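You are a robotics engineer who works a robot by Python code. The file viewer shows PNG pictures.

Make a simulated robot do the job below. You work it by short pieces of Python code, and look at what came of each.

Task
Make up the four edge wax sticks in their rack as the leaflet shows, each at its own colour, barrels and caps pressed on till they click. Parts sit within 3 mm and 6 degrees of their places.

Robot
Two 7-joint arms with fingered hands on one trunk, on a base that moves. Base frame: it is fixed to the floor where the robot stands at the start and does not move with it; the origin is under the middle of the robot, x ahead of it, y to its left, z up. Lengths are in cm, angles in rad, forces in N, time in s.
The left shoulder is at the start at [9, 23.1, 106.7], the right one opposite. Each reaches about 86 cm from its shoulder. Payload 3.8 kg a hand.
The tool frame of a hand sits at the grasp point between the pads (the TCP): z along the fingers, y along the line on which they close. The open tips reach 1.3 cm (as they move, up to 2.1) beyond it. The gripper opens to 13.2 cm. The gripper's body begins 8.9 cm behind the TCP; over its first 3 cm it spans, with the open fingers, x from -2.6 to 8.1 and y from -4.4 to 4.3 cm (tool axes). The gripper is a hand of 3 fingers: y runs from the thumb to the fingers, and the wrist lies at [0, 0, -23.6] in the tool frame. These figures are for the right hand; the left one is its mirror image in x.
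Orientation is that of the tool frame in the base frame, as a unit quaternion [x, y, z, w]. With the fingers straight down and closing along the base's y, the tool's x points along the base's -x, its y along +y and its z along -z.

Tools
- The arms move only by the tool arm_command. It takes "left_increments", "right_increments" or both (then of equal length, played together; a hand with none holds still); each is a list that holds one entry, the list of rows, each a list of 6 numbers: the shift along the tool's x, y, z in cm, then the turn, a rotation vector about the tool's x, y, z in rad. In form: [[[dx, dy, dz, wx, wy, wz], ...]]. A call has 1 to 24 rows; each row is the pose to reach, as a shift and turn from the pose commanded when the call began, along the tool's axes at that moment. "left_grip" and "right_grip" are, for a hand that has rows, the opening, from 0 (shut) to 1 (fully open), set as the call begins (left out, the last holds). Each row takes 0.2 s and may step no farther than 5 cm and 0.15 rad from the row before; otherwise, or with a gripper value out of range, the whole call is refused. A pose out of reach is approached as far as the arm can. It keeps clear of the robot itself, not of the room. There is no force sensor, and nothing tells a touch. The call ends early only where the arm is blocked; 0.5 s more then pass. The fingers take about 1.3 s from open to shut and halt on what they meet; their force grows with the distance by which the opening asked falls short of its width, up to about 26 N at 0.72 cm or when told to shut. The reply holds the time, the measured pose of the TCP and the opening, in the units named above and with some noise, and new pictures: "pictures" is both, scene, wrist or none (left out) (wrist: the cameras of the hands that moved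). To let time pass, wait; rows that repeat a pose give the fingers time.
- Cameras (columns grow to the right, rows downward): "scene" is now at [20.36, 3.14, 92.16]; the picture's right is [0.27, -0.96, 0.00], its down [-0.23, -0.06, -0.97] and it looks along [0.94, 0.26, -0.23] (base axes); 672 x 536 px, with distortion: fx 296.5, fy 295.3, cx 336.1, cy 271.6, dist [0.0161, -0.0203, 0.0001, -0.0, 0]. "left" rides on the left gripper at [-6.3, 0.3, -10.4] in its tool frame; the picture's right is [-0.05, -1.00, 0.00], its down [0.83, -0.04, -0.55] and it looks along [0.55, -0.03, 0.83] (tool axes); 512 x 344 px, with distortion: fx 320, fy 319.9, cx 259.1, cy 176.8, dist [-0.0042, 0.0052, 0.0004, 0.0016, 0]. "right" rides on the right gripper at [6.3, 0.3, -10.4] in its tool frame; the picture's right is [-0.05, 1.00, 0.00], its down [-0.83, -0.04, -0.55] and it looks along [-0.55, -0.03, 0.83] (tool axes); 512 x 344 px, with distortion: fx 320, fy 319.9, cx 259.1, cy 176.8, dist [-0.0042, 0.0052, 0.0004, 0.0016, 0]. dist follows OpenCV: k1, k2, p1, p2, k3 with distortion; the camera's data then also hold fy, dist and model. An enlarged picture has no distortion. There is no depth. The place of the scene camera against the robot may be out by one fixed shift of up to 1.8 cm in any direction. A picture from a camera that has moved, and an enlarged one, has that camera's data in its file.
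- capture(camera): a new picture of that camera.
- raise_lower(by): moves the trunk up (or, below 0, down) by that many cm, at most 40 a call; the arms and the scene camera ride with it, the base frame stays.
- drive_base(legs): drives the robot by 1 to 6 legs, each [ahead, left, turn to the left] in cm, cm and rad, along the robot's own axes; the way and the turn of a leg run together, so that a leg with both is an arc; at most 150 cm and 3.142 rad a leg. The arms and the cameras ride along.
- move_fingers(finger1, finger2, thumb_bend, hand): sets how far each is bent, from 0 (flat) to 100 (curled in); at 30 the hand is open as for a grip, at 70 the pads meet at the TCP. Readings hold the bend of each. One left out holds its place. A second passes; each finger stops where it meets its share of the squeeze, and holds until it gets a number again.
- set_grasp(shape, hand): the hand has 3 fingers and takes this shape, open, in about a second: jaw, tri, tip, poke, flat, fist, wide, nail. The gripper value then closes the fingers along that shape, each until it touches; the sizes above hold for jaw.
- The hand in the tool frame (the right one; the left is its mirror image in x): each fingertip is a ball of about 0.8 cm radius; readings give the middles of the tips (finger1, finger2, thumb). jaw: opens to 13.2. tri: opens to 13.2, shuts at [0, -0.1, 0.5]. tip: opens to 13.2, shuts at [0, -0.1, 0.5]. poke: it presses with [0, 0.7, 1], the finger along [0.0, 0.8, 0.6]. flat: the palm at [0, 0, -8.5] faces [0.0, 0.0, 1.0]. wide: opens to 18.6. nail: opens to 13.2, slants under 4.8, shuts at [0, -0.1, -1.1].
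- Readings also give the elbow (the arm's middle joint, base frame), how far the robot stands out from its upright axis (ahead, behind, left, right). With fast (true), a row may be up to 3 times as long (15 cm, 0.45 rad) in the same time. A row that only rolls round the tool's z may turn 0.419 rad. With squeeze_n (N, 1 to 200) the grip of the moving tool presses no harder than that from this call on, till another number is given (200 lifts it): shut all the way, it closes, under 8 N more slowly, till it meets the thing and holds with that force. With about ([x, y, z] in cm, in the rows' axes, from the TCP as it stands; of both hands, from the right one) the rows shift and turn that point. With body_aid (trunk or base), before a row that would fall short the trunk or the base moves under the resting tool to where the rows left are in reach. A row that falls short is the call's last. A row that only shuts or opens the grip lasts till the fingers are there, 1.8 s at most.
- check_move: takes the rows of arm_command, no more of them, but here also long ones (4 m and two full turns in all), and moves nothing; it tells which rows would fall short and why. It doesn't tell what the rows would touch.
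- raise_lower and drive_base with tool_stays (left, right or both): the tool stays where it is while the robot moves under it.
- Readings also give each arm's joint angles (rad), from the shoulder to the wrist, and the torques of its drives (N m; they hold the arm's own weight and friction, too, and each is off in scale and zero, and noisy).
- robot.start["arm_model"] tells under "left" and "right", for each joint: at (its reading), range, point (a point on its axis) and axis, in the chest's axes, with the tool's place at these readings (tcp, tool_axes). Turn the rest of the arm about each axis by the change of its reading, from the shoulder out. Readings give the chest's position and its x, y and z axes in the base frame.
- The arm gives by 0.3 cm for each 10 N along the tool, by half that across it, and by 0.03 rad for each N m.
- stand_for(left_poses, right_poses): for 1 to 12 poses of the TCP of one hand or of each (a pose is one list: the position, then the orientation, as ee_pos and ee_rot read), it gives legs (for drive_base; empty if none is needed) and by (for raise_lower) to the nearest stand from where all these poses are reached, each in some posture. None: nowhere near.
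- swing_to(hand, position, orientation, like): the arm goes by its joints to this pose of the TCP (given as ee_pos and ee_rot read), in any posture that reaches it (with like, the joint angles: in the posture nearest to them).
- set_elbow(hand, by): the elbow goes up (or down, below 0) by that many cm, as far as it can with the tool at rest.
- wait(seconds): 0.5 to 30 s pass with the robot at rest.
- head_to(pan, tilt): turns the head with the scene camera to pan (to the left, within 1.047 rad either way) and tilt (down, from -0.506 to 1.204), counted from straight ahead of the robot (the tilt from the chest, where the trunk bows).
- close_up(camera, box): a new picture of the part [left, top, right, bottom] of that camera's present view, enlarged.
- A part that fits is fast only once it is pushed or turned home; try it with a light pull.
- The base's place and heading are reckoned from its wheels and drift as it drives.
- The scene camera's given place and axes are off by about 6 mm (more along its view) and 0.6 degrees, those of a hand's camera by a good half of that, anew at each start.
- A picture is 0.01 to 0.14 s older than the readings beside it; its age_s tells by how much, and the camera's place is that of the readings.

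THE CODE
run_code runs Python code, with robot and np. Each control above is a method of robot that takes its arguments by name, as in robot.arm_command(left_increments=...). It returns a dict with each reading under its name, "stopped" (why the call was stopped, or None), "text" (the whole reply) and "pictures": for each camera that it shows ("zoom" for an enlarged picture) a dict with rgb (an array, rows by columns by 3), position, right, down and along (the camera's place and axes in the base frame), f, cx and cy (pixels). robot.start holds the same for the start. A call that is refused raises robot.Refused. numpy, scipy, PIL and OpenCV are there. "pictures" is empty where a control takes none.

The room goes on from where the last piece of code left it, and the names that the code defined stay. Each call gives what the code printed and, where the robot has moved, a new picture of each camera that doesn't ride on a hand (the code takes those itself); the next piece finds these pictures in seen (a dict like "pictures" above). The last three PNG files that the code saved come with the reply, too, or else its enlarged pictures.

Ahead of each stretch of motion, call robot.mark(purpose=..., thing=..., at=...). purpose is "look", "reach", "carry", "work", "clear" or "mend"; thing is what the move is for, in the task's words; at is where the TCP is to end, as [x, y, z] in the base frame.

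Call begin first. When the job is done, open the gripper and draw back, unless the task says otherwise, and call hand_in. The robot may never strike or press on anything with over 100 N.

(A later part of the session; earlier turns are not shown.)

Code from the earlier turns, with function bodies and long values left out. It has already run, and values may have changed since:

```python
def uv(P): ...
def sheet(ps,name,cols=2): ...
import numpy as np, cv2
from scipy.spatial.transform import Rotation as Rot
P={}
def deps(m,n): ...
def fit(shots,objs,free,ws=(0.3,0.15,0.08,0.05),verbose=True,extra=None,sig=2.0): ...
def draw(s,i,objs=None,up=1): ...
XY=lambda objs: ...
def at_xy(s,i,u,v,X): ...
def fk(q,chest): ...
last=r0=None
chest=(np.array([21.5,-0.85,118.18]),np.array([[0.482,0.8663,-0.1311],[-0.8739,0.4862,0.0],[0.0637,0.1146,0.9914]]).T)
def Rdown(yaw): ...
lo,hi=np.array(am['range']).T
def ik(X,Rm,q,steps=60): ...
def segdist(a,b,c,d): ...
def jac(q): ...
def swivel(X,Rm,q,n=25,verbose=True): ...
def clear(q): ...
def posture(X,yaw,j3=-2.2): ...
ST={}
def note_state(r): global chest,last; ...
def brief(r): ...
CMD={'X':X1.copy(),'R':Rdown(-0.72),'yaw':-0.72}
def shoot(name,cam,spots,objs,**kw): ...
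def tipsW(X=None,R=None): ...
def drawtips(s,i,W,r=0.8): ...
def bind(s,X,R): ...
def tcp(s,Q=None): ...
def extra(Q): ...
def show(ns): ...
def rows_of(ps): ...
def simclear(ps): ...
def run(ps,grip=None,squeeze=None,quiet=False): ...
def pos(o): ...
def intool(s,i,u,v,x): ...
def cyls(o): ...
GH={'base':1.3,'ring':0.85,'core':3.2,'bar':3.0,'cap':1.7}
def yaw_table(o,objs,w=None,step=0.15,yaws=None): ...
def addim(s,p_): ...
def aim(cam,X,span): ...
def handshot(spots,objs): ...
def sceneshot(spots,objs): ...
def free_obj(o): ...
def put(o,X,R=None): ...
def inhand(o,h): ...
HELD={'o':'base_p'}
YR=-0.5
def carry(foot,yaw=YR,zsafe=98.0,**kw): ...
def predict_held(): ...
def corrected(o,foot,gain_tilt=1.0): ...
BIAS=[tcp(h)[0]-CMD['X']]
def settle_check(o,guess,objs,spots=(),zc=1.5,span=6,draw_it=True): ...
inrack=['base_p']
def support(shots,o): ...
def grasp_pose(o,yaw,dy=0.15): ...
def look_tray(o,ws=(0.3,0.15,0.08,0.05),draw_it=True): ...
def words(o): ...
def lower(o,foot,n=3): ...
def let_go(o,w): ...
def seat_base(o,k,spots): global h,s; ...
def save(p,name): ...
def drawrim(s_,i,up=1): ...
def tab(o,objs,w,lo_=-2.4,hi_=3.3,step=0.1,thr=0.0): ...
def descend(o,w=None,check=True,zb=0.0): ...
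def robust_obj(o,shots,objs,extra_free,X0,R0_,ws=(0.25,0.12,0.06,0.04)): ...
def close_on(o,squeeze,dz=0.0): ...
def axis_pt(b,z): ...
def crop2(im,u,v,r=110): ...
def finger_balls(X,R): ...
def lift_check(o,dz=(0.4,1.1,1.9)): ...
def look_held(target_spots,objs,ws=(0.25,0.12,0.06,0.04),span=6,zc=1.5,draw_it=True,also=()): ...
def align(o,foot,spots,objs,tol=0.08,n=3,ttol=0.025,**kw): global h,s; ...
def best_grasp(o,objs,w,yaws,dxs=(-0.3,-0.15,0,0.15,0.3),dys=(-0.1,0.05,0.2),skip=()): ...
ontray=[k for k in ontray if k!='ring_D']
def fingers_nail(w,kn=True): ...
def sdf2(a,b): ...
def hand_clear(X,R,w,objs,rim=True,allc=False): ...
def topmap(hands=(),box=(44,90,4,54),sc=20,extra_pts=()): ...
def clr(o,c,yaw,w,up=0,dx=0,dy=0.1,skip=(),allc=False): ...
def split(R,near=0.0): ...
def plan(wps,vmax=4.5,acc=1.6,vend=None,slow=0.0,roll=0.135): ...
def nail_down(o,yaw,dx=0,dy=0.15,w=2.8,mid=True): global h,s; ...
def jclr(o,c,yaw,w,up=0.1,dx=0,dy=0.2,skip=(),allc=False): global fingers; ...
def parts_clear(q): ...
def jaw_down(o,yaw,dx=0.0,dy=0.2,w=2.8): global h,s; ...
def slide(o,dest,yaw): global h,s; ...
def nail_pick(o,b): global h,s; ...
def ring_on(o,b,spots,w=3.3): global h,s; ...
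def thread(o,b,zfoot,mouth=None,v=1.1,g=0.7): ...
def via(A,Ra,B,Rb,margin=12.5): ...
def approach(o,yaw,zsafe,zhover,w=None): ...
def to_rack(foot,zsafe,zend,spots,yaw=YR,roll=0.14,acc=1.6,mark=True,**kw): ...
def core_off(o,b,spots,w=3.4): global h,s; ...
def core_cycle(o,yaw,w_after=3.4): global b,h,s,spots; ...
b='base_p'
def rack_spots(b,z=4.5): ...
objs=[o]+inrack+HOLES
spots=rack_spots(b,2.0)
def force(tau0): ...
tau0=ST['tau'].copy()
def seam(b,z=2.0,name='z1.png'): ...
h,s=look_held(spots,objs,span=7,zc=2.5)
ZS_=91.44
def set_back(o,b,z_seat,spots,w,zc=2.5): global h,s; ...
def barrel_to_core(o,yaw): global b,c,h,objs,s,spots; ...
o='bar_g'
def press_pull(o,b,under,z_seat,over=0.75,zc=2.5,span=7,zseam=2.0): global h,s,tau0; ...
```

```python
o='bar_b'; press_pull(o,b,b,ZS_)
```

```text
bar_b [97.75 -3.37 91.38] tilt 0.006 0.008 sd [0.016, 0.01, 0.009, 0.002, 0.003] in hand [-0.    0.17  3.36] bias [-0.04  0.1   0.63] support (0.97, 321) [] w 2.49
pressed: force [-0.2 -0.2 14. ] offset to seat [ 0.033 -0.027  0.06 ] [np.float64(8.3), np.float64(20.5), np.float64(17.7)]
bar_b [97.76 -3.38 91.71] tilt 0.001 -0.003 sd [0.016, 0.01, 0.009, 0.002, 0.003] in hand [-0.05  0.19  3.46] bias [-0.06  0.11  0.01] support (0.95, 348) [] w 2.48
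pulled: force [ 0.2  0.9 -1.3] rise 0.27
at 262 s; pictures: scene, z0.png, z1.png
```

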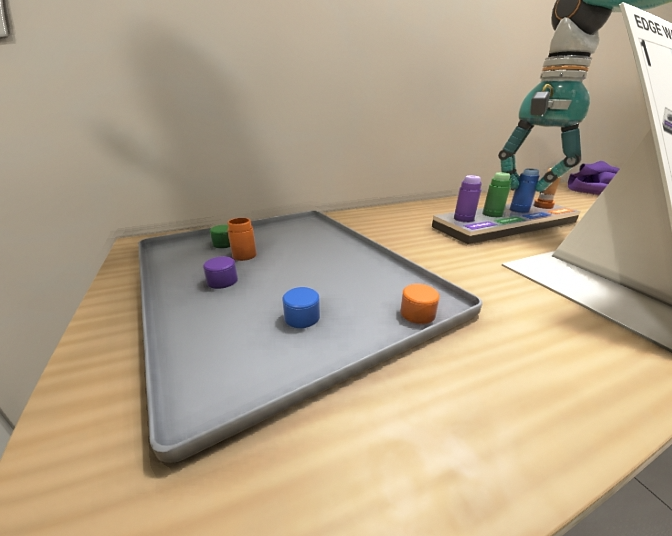

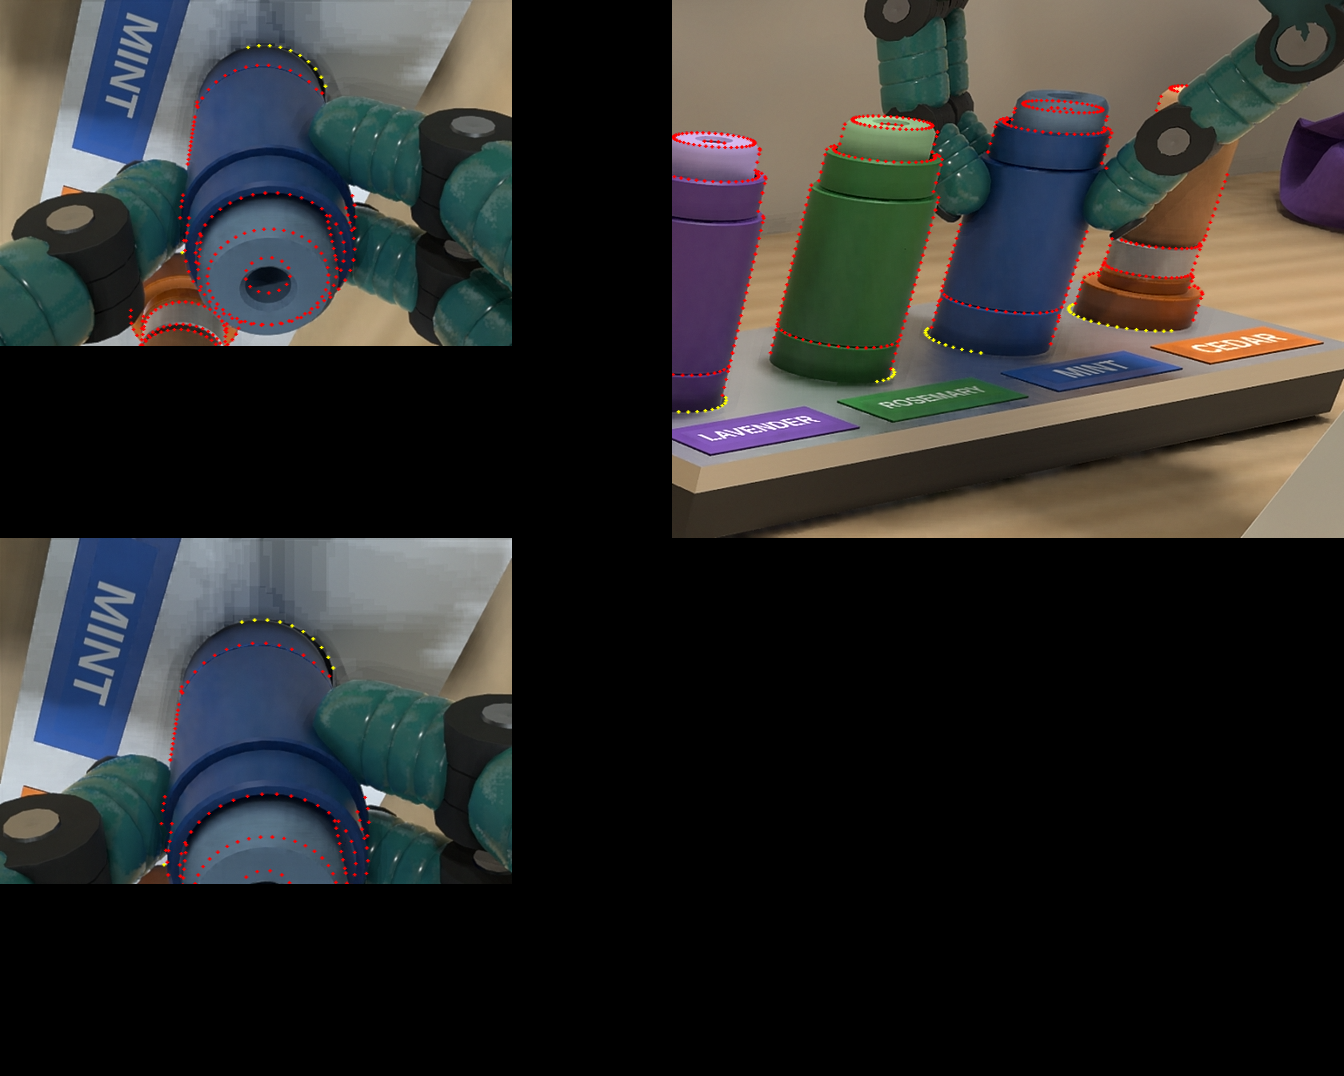

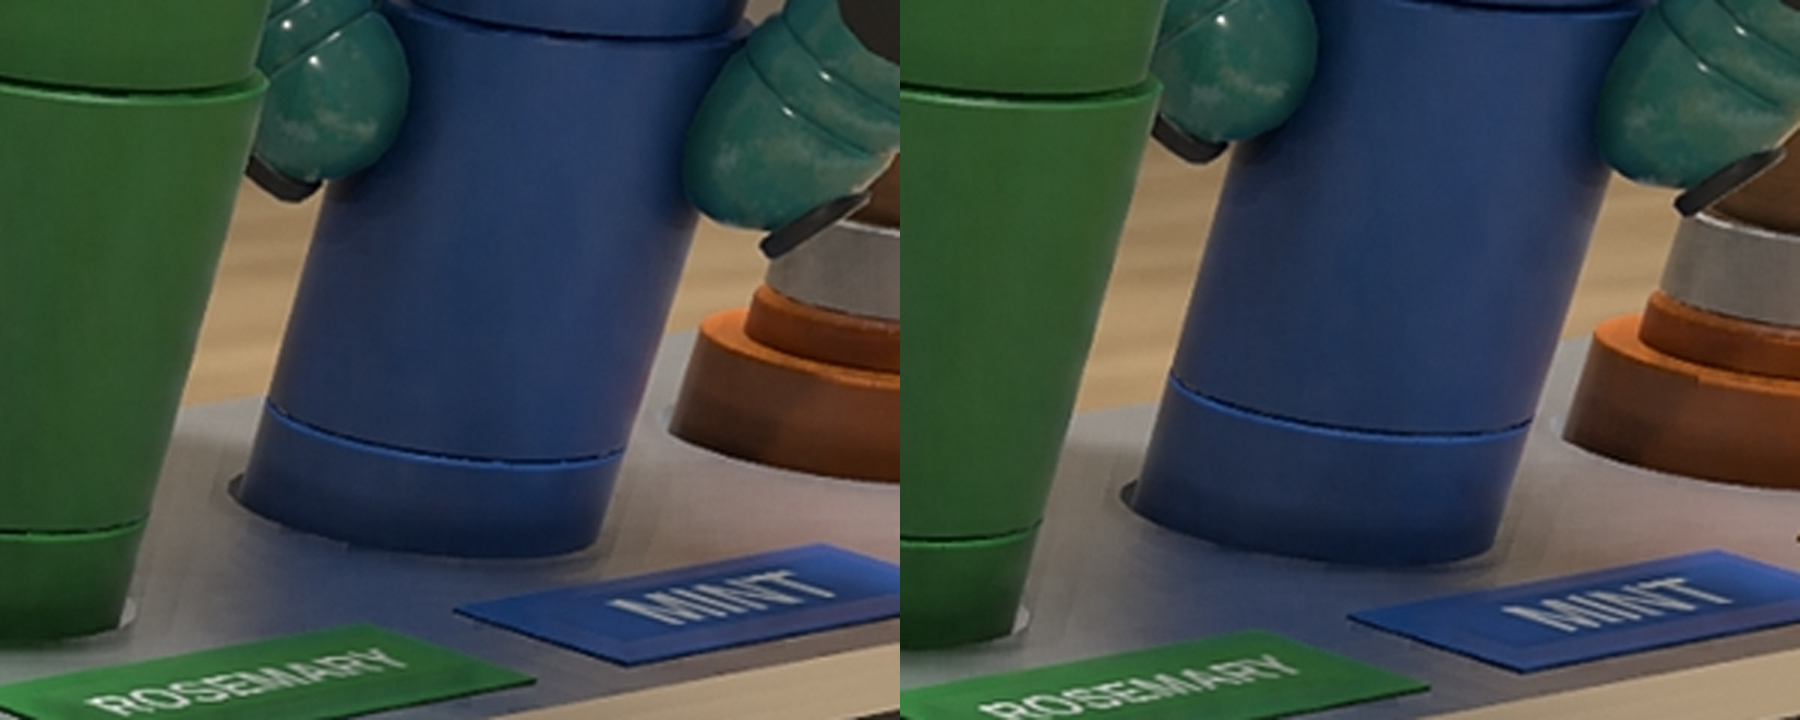

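```python
set_back(o,b,ZS_,spots,4.3)
tab('bar_o',ontray,4.3,lo_=-1.3,hi_=1.8,thr=0.4)
print({k:pos(k).round(2).tolist() for k in ontray})
```

```text
fit: n 1761 median |r| px 0.37 inliers 0.96
bar_b [97.76 -3.39 91.43] vs guess [-0.01 -0.   -0.01] tilt 0.004 0.008
bar_o -1.3:0.73capg -1.2:0.56capg -1.1:0.43capg -0.6:0.49capg -0.5:0.62capg -0.4:0.40capg 0.1:0.49capg 0.2:0.63capg 0.3:0.82capg 0.4:1.05capg 0.5:1.31capg 0.6:1.58capg 0.7:1.87capg 0.8:2.17capg 0.9:2.01capp 1.0:1.79capp 1.1:1.60capp 1.2:1.45capp 1.3:1.35capp 1.4:1.32capp 1.5:1.35capp 1.6:1.43capp 1.7:1.56capp
{'bar_o': [71.07, 36.49, 88.55], 'cap_b': [60.11, 23.84, 88.55], 'cap_o': [63.74, 13.09, 88.55], 'cap_g': [73.95, 41.5, 88.55], 'cap_p': [64.12, 35.27, 88.55]}
at 264 s; pictures: scene, z0.png, z2.png
```

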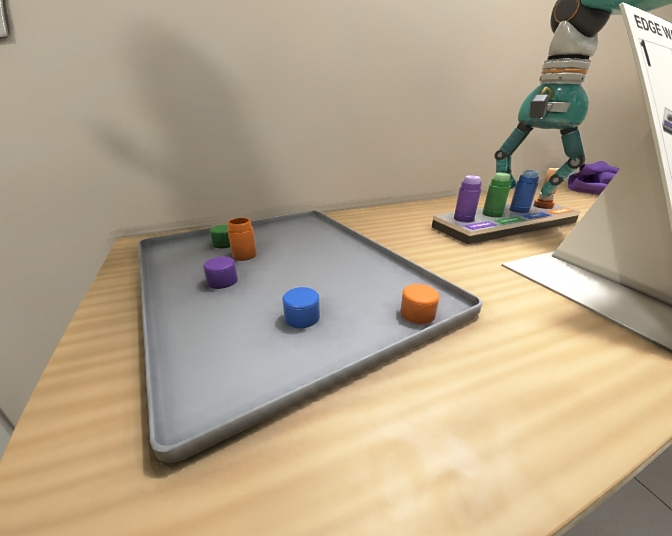

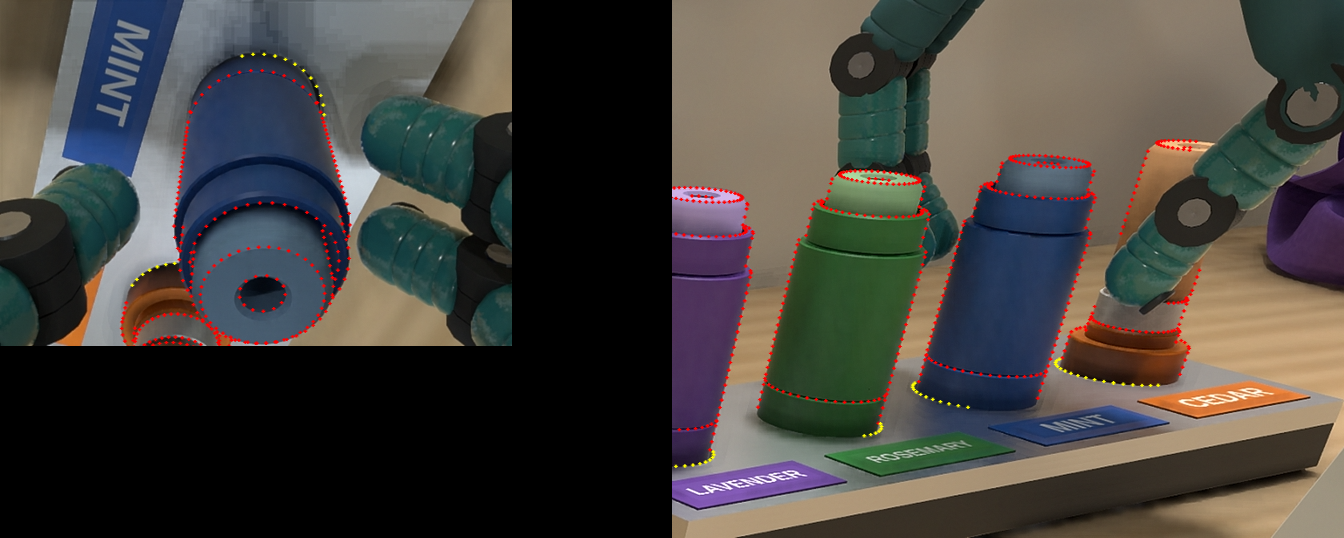

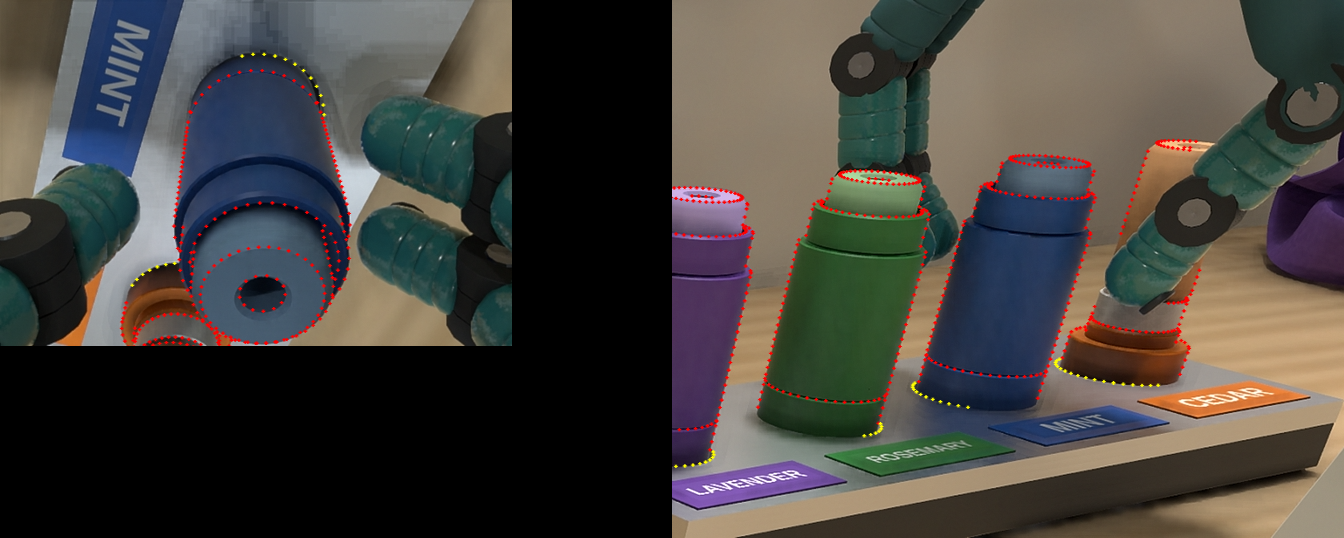

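```python
barrel_to_core('bar_o',0.55)
```

```text
sim (np.float64(8.1), array([ 1.55,  0.99, -1.34,  1.33,  1.66, -1.49, -0.4 ]), np.float64(0.0)) 15 (1.030278035355722, 'core_p')
15 rows t 267.2 stopped None X [70.98 36.47 96.1 ] err [-0.19  0.15  0.1 ] [-0.002 -0.001 -0.005] w 4.45 
  q [ 1.571  0.981 -1.381  1.316  1.686 -1.478 -0.396] elbow [72.41, 6.69, 122.28] clear 8.7 chest [ 21.46  -0.95 118.36] 
  tips [[1.15, 2.85, 0.5], [-1.23, 3.02, 0.53], [0.04, -2.96, 0.48]] tau [14.12  4.78  6.04  0.28 -0.1   0.29  0.03]
bar_o moved [ 0. -0.] support (0.99, 335) bias [-0.25  0.24  0.01] in tool [-0.09 -0.14  7.46]
5 rows t 268.4 stopped None X [71.28 36.26 92.15] err [-0.07  0.11  0.14] [-0.002 -0.001 -0.005] w 4.45 
  q [ 1.503  0.972 -1.388  1.319  1.646 -1.415 -0.4  ] elbow [72.62, 6.19, 120.09] clear 7.0 chest [ 21.45  -0.91 118.36] 
  tips [[1.15, 2.85, 0.5], [-1.23, 3.02, 0.53], [0.04, -2.96, 0.48]] tau [14.33  5.12  5.75  0.4  -0.07  0.26  0.02]
bar_o moved [-0.  0.] support (0.97, 349) bias [-0.04 -0.    0.12] in tool [0.03 0.42 3.59]
1 rows t 270.3 stopped None X [71.29 36.26 92.18] err [-0.06  0.11  0.17] [-0.002 -0.001 -0.005] w 2.47 
  q [ 1.504  0.972 -1.388  1.319  1.646 -1.415 -0.4  ] elbow [72.62, 6.19, 120.09] clear 7.0 chest [ 21.45  -0.91 118.36] 
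  tips [[1.2, 1.82, 0.47], [-1.18, 1.99, 0.54], [0.02, -2.04, 0.31]] tau [14.3   4.76  5.89  0.2   0.    0.17 -0.01]
held bar_o shift [ 0.2  -0.18  0.04] tilt -0.027 -0.004 in hand [-0.04  0.17  3.52] support (0.96, 300)
sim (np.float64(7.4), array([ 1.28,  1.86, -1.48,  1.01,  2.01, -1.43, -0.6 ]), np.float64(0.0)) 17
17 rows t 274.2 stopped None X [101.73  -8.65 101.59] err [ 0.07 -0.02  0.1 ] [ 0.002  0.001 -0.001] w 2.45 
  q [ 1.182  1.845 -1.377  0.988  1.997 -1.44  -0.599] elbow [73.47, -20.14, 127.34] clear 12.0 chest [ 21.42  -0.97 118.4 ] 
  tips [[1.2, 1.82, 0.47], [-1.18, 1.99, 0.54], [-0.05, -2.08, 0.4]] tau [ 5.4   8.42  4.66 -1.23 -0.09  0.28  0.03]
bar_o [101.98  -8.4   97.99] tilt 0.001 -0.006 sd [0.015, 0.011, 0.008, 0.003, 0.003] in hand [-0.09  0.17  3.56] bias [0.08 0.06 0.05] support (0.98, 259) [('base_o', [101.86, -8.42]), ('core_o', [101.82, -8.43])] w 2.45
offset [-0.161 -0.024 -0.761]
bar_o [101.79  -8.38  97.56] tilt -0.001 -0.007 sd [0.015, 0.011, 0.008, 0.003, 0.003] in hand [-0.09  0.17  3.56] bias [0.05 0.12 0.04] support (0.97, 261) [('base_o', [101.85, -8.42]), ('core_o', [101.81, -8.42])] w 2.45
  offset [ 0.019 -0.039  0.015]
bar_o [101.71  -8.49  93.2 ] tilt -0.001 -0.005 sd [0.013, 0.01, 0.009, 0.002, 0.002] in hand [-0.08  0.17  3.55] bias [-0.06  0.03  0.06] support (0.97, 300) [('base_o', [101.86, -8.42])] w 2.45
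offset to seat [ 0.145  0.073 -1.763]
at 277 s; pictures: scene, z1.png, z0.png
```

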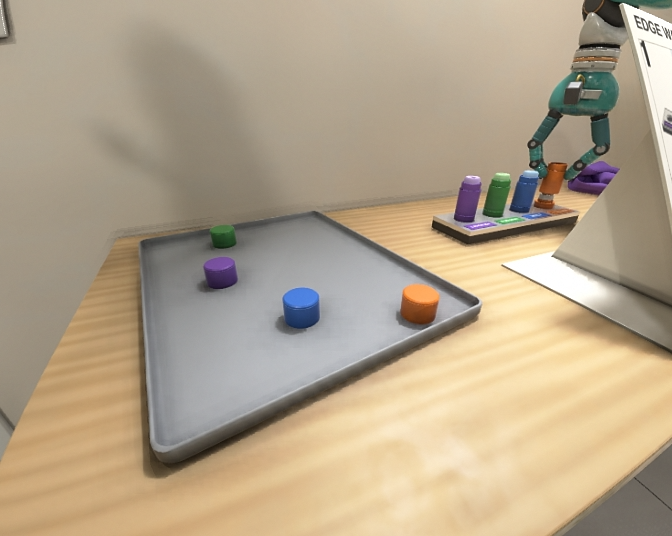

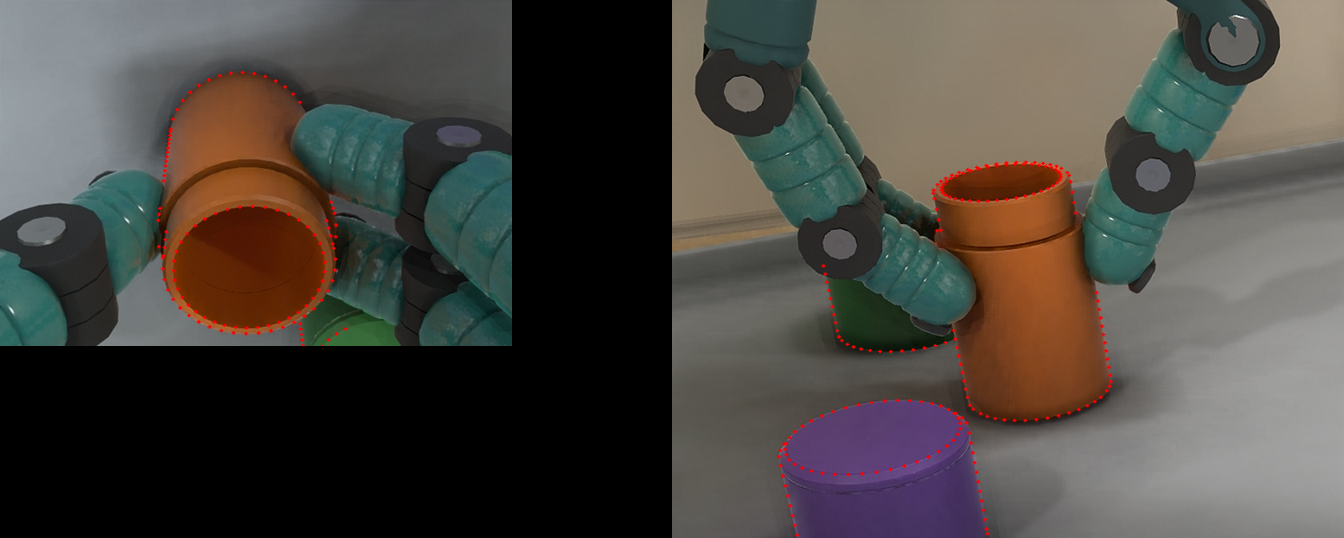

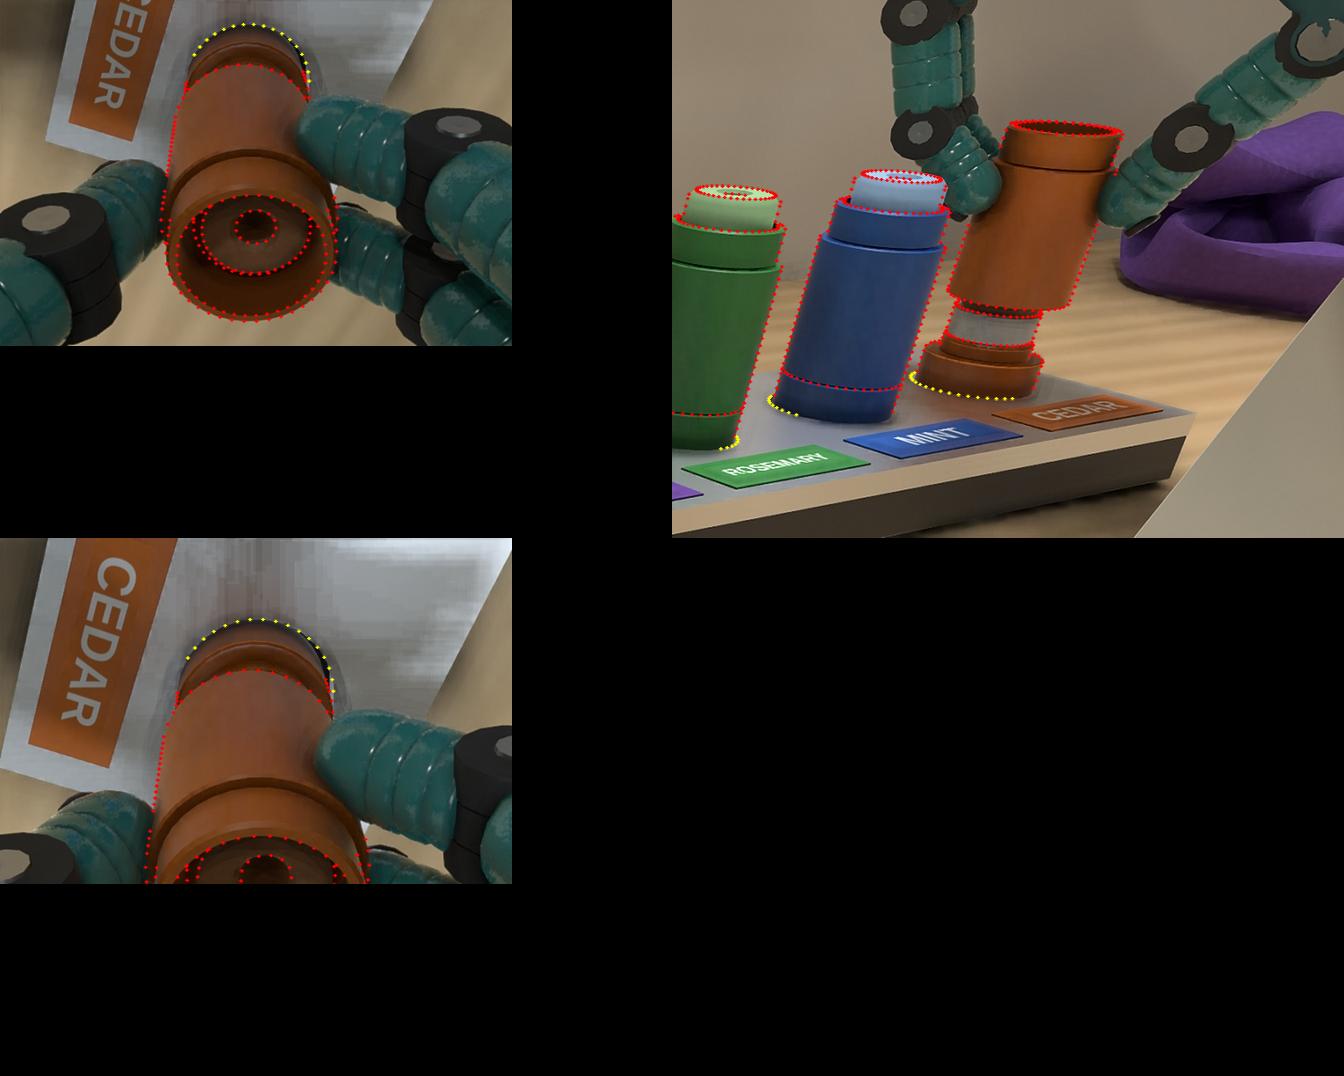

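```python
print(parts_clear(ST['q']))
assert min(parts_clear(ST['q']))>8
o='bar_o'; press_pull(o,b,b,ZS_)
```

```text
[np.float64(9.2), np.float64(20.0), np.float64(17.3)]
bar_o [101.83  -8.36  91.38] tilt 0.005 0.01 sd [0.018, 0.013, 0.011, 0.003, 0.003] in hand [0.02 0.17 3.39] bias [0.01 0.04 0.6 ] support (0.9, 263) [] w 2.49
pressed: force [-0.8  0.2 10.7] offset to seat [ 0.028 -0.053  0.059] [np.float64(7.9), np.float64(19.1), np.float64(16.3)]
bar_o [101.82  -8.39  91.67] tilt 0.008 0.019 sd [0.017, 0.011, 0.011, 0.003, 0.004] in hand [0.03 0.16 3.51] bias [ 0.04  0.02 -0.02] support (0.95, 264) [] w 2.45
pulled: force [-0.5  0.6 -0.1] rise 0.23
at 280 s; pictures: scene, z0.png, z1.png
```

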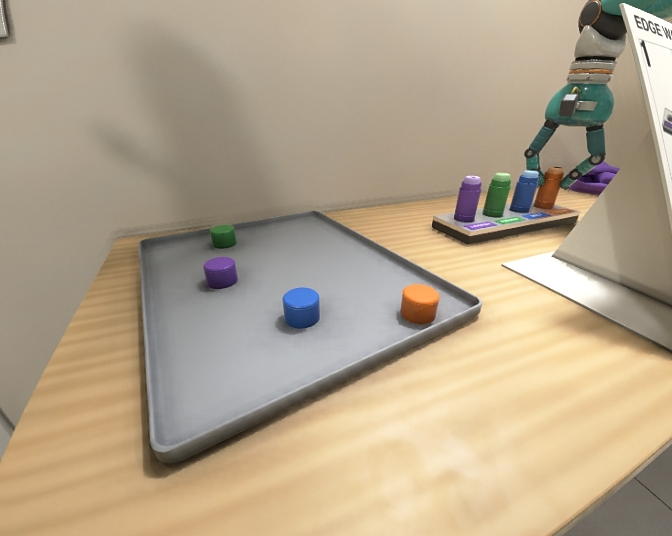

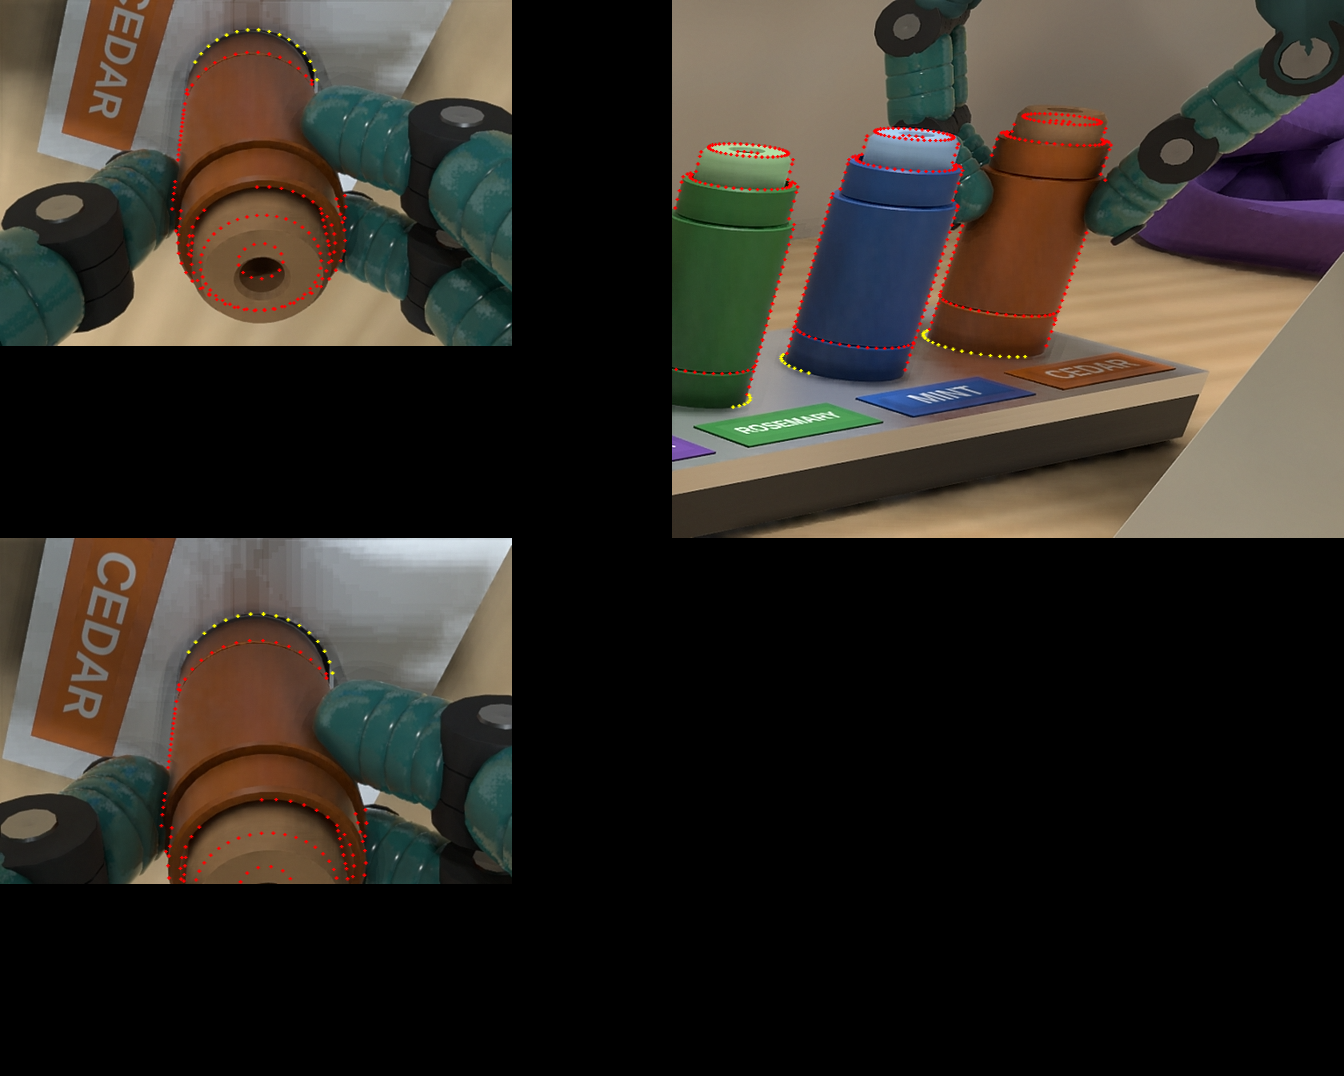

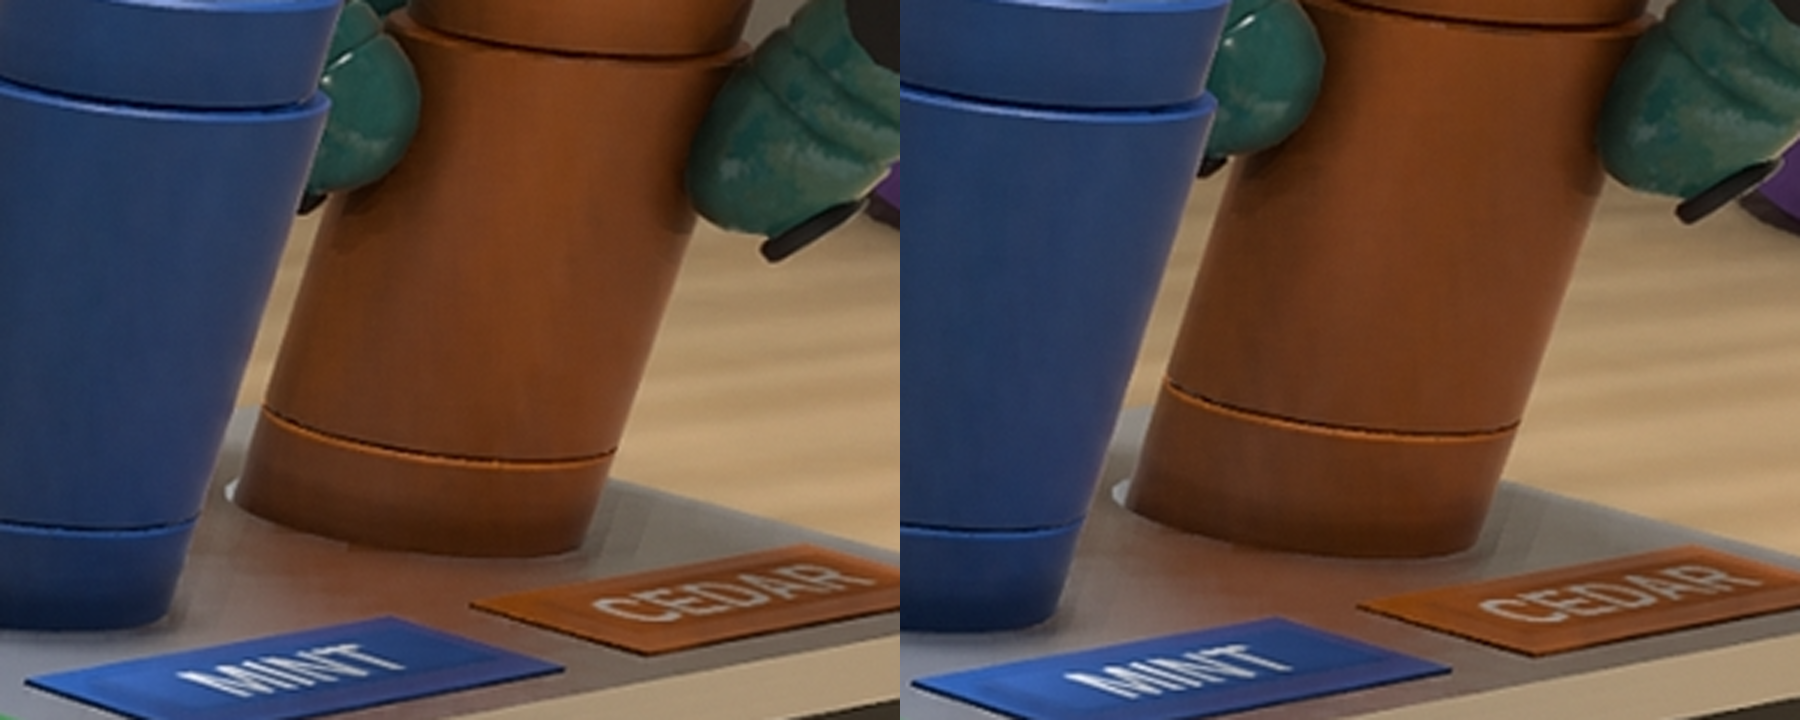

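```python
set_back(o,b,ZS_,spots,4.6)
for k in ontray: tab(k,ontray,4.6,lo_=-1.0,hi_=1.3,thr=0.4)
print({k:v for k,v in P.items() if k.startswith(('cap.','bar.','core.'))})
```

```text
fit: n 1705 median |r| px 0.36 inliers 0.95
bar_o [101.78  -8.38  91.42] vs guess [-0.04  0.01 -0.02] tilt 0.004 0.011
cap_b -1.0:3.75rimm -0.9:3.68rimm -0.8:3.65rimm -0.7:3.65rimm -0.6:3.70rimm -0.5:3.78rimm -0.4:3.89rimm -0.3:3.98rimm -0.2:4.10rimm -0.1:4.26rimm -0.0:4.46rimm 0.1:4.70rimm 0.2:4.76capo 0.3:4.72capo 0.4:4.73capo 0.5:4.75capo 0.6:4.79capo 0.7:4.93capo 0.8:5.14capo 0.9:5.38capo 1.0:5.30rimm 1.1:4.90rimm 1.2:4.54rimm
cap_o 0.3:0.46rimm 0.4:0.73rimm 0.5:1.03rimm 0.6:1.12rimm 0.7:1.06rimm 0.8:0.88rimm 0.9:0.61rimm
cap_g -1.0:0.84rimm -0.9:0.89rimm -0.8:0.97rimm -0.7:0.99rimm -0.6:0.91rimm -0.5:0.85rimm -0.4:0.84rimm -0.3:0.86rimm -0.2:0.91rimm -0.1:0.98rimm -0.0:1.08rimm 0.1:1.21rimm 0.2:1.37rimm 0.3:1.56rimm 0.4:1.77rimm 0.5:2.02rimm 0.6:2.27rimm 0.7:2.53rimm 0.8:2.81rimm 0.9:3.11rimm 1.0:3.41rimm 1.1:3.19rimm 1.2:2.88rimm
cap_p -1.0:4.74capg -0.9:4.67capg -0.8:4.50capg -0.7:4.39capg -0.6:4.39capg -0.5:4.49capg -0.4:4.19rimm -0.3:3.86rimm -0.2:3.57rimm -0.1:3.32rimm -0.0:3.12rimm 0.1:2.96rimm 0.2:2.84rimm 0.3:2.76rimm 0.4:2.73rimm 0.5:2.73rimm 0.6:2.78rimm 0.7:2.86rimm 0.8:2.98rimm 0.9:2.88rimm 1.0:2.79rimm 1.1:2.74rimm 1.2:2.73rimm
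{'core.R': np.float64(1.1354742536273315), 'core.H': np.float64(4.379003270205194), 'core.c': np.float64(0.1579782801129251), 'core.Ri': np.float64(0.36541600975038485), 'core.ci': np.float64(0.09803497534622715), 'core.cb': np.float64(0.173200672069916), 'bar.R': np.float64(1.5912264029493308), 'bar.H': np.float64(3.9944157018880664), 'bar.c': np.float64(0.047630433358912504), 'bar.Rn': np.float64(1.4272241077390617), 'bar.Hn': np.float64(4.987934761221415), 'bar.Ri': np.float64(1.2494604391223412), 'cap.R': np.float64(1.6865412389201768), 'cap.H': np.float64(2.479566639739253), 'cap.c': np.float64(0.13278397899345412), 'cap.cb': np.float64(0.023699463874368908)}
at 282 s; pictures: scene, z0.png, z2.png
```

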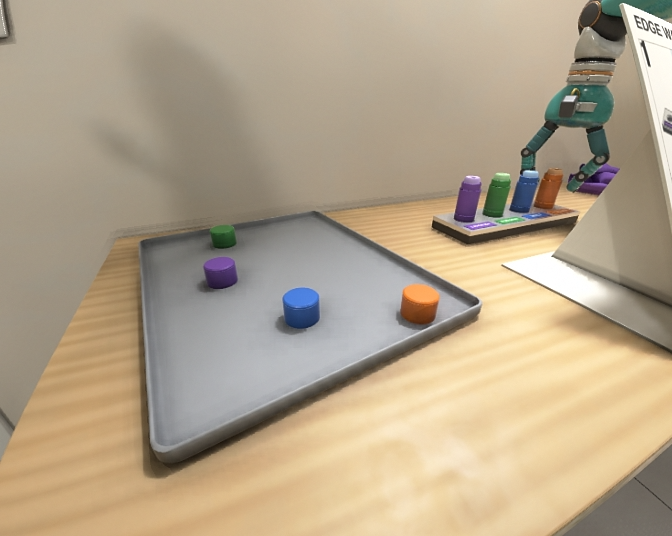

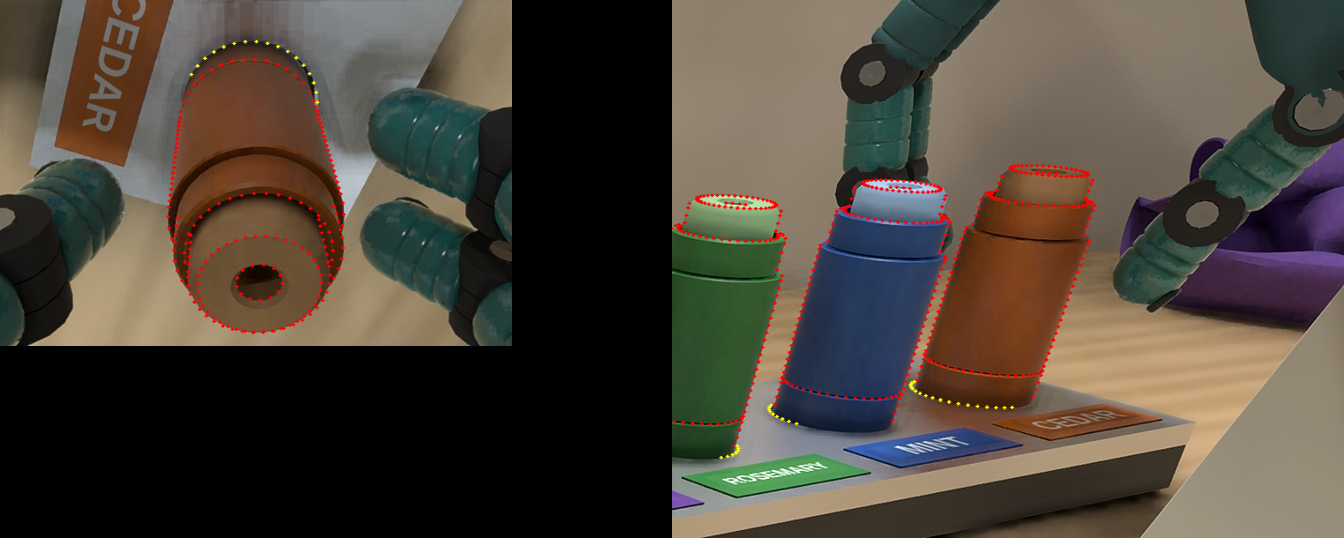

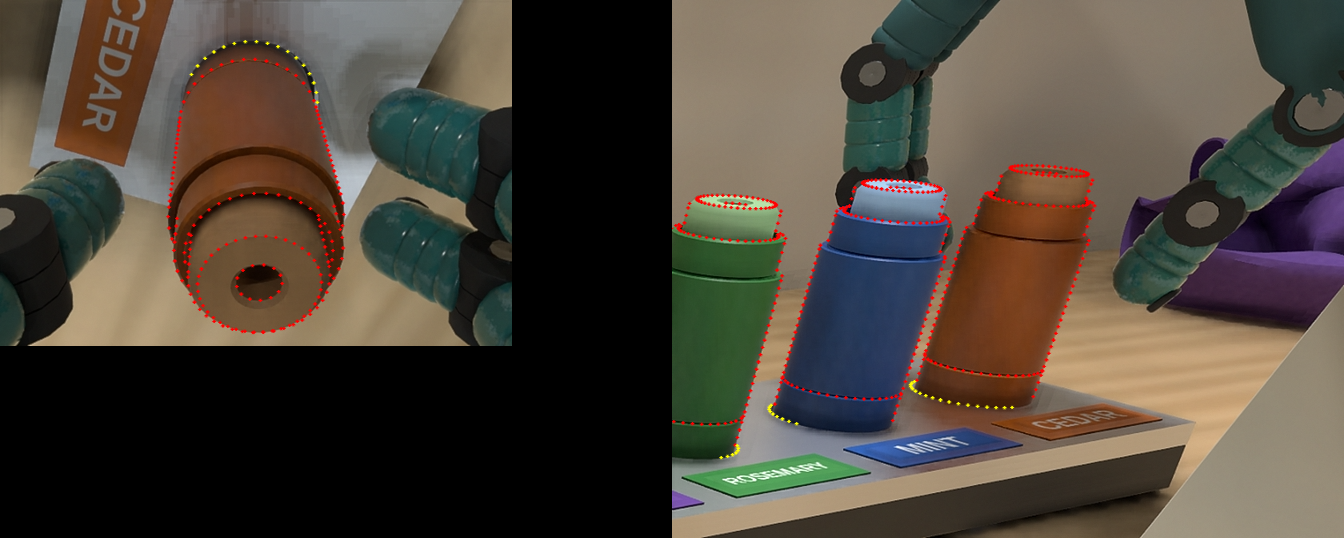

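```python
GH['cap']=1.65
def simpath(q,wps,n=12):
    X0,R0=wps[0]; c=99
    for X1,R1 in wps[1:]:
        y0,y1=split(R0)[0],split(R1)[0]
        for t in np.linspace(0,1,n+1)[1:]:
            q,e=ik(X0+(X1-X0)*t,Rdown(y0+(y1-y0)*t),q); c=min(c,clear(q))
        X0,R0=X1,R1
    return q,round(c,1),round(clear(q),1),round(e,4)
print(ST['q'].round(2),last['right_elbow'] if 'right_elbow' in last else [k for k in last if 'elbow' in k])
for k,yaw in [('cap_p',-0.2),('cap_p',0.2),('cap_g',0.2),('cap_g',-0.3),('cap_b',-0.3),('cap_o',0.6)]:
    X,R=grasp_pose(k,yaw,0.2); A=np.r_[CMD['X'][:2],100.3]; B=np.r_[X[:2],98.5]
    w=[(CMD['X'],CMD['R']),(A,CMD['R'])]+[(v[0],v[1]) for v in via(A,CMD['R'],B,R)]+[(B,R),(X,R)]
    q,c,ce,e=simpath(ST['q'].copy(),w); print(k,yaw,c,ce,e,q.round(2),parts_clear(q))
print([ (j['range']) for j in robot.start['arm_model']['right']['joints']] if 'joints' in robot.start['arm_model']['right'] else robot.start['arm_model']['right'].keys())
```

```text
[ 1.04  1.81 -1.42  1.03  2.08 -1.26 -0.6 ] [74.2, -19.56, 125.73]
cap_p -0.2 5.6 5.6 0.0 [ 1.44  0.95 -1.31  1.56  1.55 -1.44  0.6 ] [np.float64(8.6), np.float64(5.6), np.float64(7.8)]
cap_p 0.2 5.5 5.5 0.0 [ 1.44  0.95 -1.3   1.56  1.55 -1.44  0.19] [np.float64(8.5), np.float64(5.5), np.float64(7.7)]
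cap_g 0.2 7.7 10.4 0.0 [ 1.5   0.76 -1.31  0.9   1.59 -1.46 -0.26] [np.float64(12.3), np.float64(10.4), np.float64(13.3)]
cap_g -0.3 7.8 10.4 0.0 [ 1.5   0.76 -1.32  0.91  1.6  -1.46  0.24] [np.float64(12.3), np.float64(10.4), np.float64(13.3)]
cap_b -0.3 5.0 5.0 0.0 [ 1.35  1.21 -1.29  2.09  1.51 -1.4   0.97] [np.float64(5.4), np.float64(5.7), np.float64(5.0)]
cap_o 0.6 5.1 5.1 0.0 [ 1.21  1.58 -1.27  2.34  1.5  -1.28 -0.05] [np.float64(5.1), np.float64(12.9), np.float64(10.9)]
dict_keys(['at', 'range', 'point', 'axis', 'slides', 'tcp', 'tool_axes'])
at 282 s; pictures: none, as the robot has not moved
```

```python
print(lo.round(2),hi.round(2))
def elb(q): return fk(q,chest)[2][3]
def null_up(q,by):
    X,R,_=fk(q,chest); z0=elb(q)[2]; out=[]
    for it in range(400):
        J=np.zeros((6,7)); g=np.zeros(7); x,R_,_p=fk(q,chest)
        for i in range(7):
            q2=q.copy(); q2[i]+=1e-4; x2,R2_,p2=fk(q2,chest); J[:,i]=np.r_[(x2-x)/30,Rot.from_matrix(R2_@R_.T).as_rotvec()]/1e-4; g[i]=(p2[3][2]-_p[3][2])/1e-4
        n=np.linalg.svd(J)[2][-1]; n*=np.sign(n@g)
        q2,e=ik(X,R,np.clip(q+0.02*n,lo,hi))
        if e>1e-3 or elb(q2)[2]<elb(q)[2]+1e-3: break
        q=q2
        if elb(q)[2]-z0>=by: break
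    return q,elb(q)[2]-z0
k,yaw='cap_p',-0.2
X,R=grasp_pose(k,yaw,0.2); A=np.r_[CMD['X'][:2],100.3]; B=np.r_[X[:2],98.5]; Hh=np.r_[X[:2],95.5]
w=[(CMD['X'],CMD['R']),(A,CMD['R'])]+[(v[0],v[1]) for v in via(A,CMD['R'],B,R)]+[(B,R),(Hh,R)]
qh,c,ce,e=simpath(ST['q'].copy(),w); print('hover',c,ce,qh.round(2),elb(qh).round(1))
for by in (3,4,5,6,7):
    q,dz=null_up(qh.copy(),by); print('by',by,round(dz,1),q.round(2),elb(q).round(1))
    res=[]
    cur=(Hh,R)
    for k2,y2,hole in [('cap_p',-0.2,0),('cap_g',0.0,1),('cap_b',-0.3,2),('cap_o',0.6,3)]:
        X2,R2=grasp_pose(k2,y2,0.2); B2=np.r_[X2[:2],99.0]; Rr=Rdown(YR); T=np.r_[pos('hole_%d'%hole)[:2],97.0]; TA=np.r_[T[:2],101]
        w=[cur]+([] if hole==0 else [(v[0],v[1]) for v in via(cur[0],cur[1],B2,R2)]+[(B2,R2)])+[(X2,R2)]
        q,c1,ce1,e1=simpath(q,w,n=6)
        w=[(X2,R2),(B2+[0,0,2],R2)]+[(v[0],v[1]) for v in via(B2+[0,0,2],R2,TA,Rr)]+[(TA,Rr),(T,Rr),(TA,Rr)]
        q,c2,ce2,e2=simpath(q,w,n=6); cur=(TA,Rr); res.append((k2,float(c1),float(c2),float(max(e1,e2))))
    print('   ',res)
```

```text
[-1.15 -0.4  -2.57  0.03 -2.86 -2.01 -3.  ] [2.97 2.57 2.57 2.51 2.86 2.01 3.  ]
hover 7.1 7.1 [ 1.51  0.98 -1.27  1.57  1.61 -1.52  0.6 ] [ 72.9   6.5 120.6]
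by 3 3.1 [ 1.64  1.   -1.47  1.57  1.71 -1.4   0.59] [ 72.5   6.7 123.7]
    [('cap_p', 8.6, 9.2, 0.0), ('cap_g', 10.4, 10.2, 0.0), ('cap_b', 8.0, 8.8, 0.0), ('cap_o', 6.0, 7.1, 0.0)]
by 4 4.2 [ 1.68  1.01 -1.54  1.57  1.75 -1.36  0.58] [ 72.2   6.9 124.8]
    [('cap_p', 9.8, 10.3, 0.0), ('cap_g', 11.4, 10.3, 0.0), ('cap_b', 9.1, 9.9, 0.0), ('cap_o', 6.4, 7.5, 0.0)]
by 5 5.0 [ 1.72  1.01 -1.59  1.57  1.78 -1.33  0.57] [ 72.    7.  125.6]
    [('cap_p', 10.7, 10.6, 0.0), ('cap_g', 12.1, 10.4, 0.0), ('cap_b', 9.9, 10.3, 0.0), ('cap_o', 6.7, 7.8, 0.0)]
by 6 6.0 [ 1.77  1.01 -1.66  1.57  1.81 -1.29  0.57] [ 71.7   7.1 126.6]
    [('cap_p', 11.8, 10.7, 0.0), ('cap_g', 13.0, 10.5, 0.0), ('cap_b', 11.0, 10.4, 0.0), ('cap_o', 7.1, 8.2, 0.0)]
by 7 7.1 [ 1.81  1.   -1.73  1.57  1.85 -1.25  0.55] [ 71.3   7.3 127.6]
    [('cap_p', 13.0, 10.9, 0.0), ('cap_g', 13.5, 10.6, 0.0), ('cap_b', 11.9, 10.5, 0.0), ('cap_o', 7.5, 8.5, 0.0)]
at 282 s; pictures: none, as the robot has not moved
```

```python
o='cap_p'
h,s=approach(o,-0.2,100.0,96.3)
print(parts_clear(ST['q']))
q,dz=null_up(ST['q'].copy(),8); print(dz,q.round(2),parts_clear(q))
```

```text
sim (np.float64(7.2), array([ 1.52,  0.99, -1.25,  1.57,  1.61, -1.54,  0.6 ]), np.float64(0.0)) 17 (1.6741707551203981, 'core_p')
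17 rows t 285.8 stopped None X [64.15 35.38 96.42] err [0.07 0.3  0.12] [-0.002  0.     0.002] w 4.52 
  q [ 1.524  0.976 -1.271  1.55   1.623 -1.531  0.585] elbow [72.65, 6.73, 120.8] clear 7.5 chest [ 21.36  -0.89 118.34] 
  tips [[1.15, 3.12, 0.61], [-1.22, 3.12, 0.41], [-0.03, -3.25, 0.38]] tau [13.21  4.83  6.09  0.55 -0.11  0.29  0.03]
cap_p moved [0. 0.] support (0.88, 190) bias [0.01 0.23 0.11] in tool [-0.04 -0.02  7.87]
[np.float64(10.2), np.float64(7.5), np.float64(9.4)]
8.180252903946382 [ 1.87  0.98 -1.82  1.55  1.92 -1.22  0.52] [np.float64(17.9), np.float64(16.0), np.float64(16.9)]
at 286 s; pictures: scene, z0.png
```

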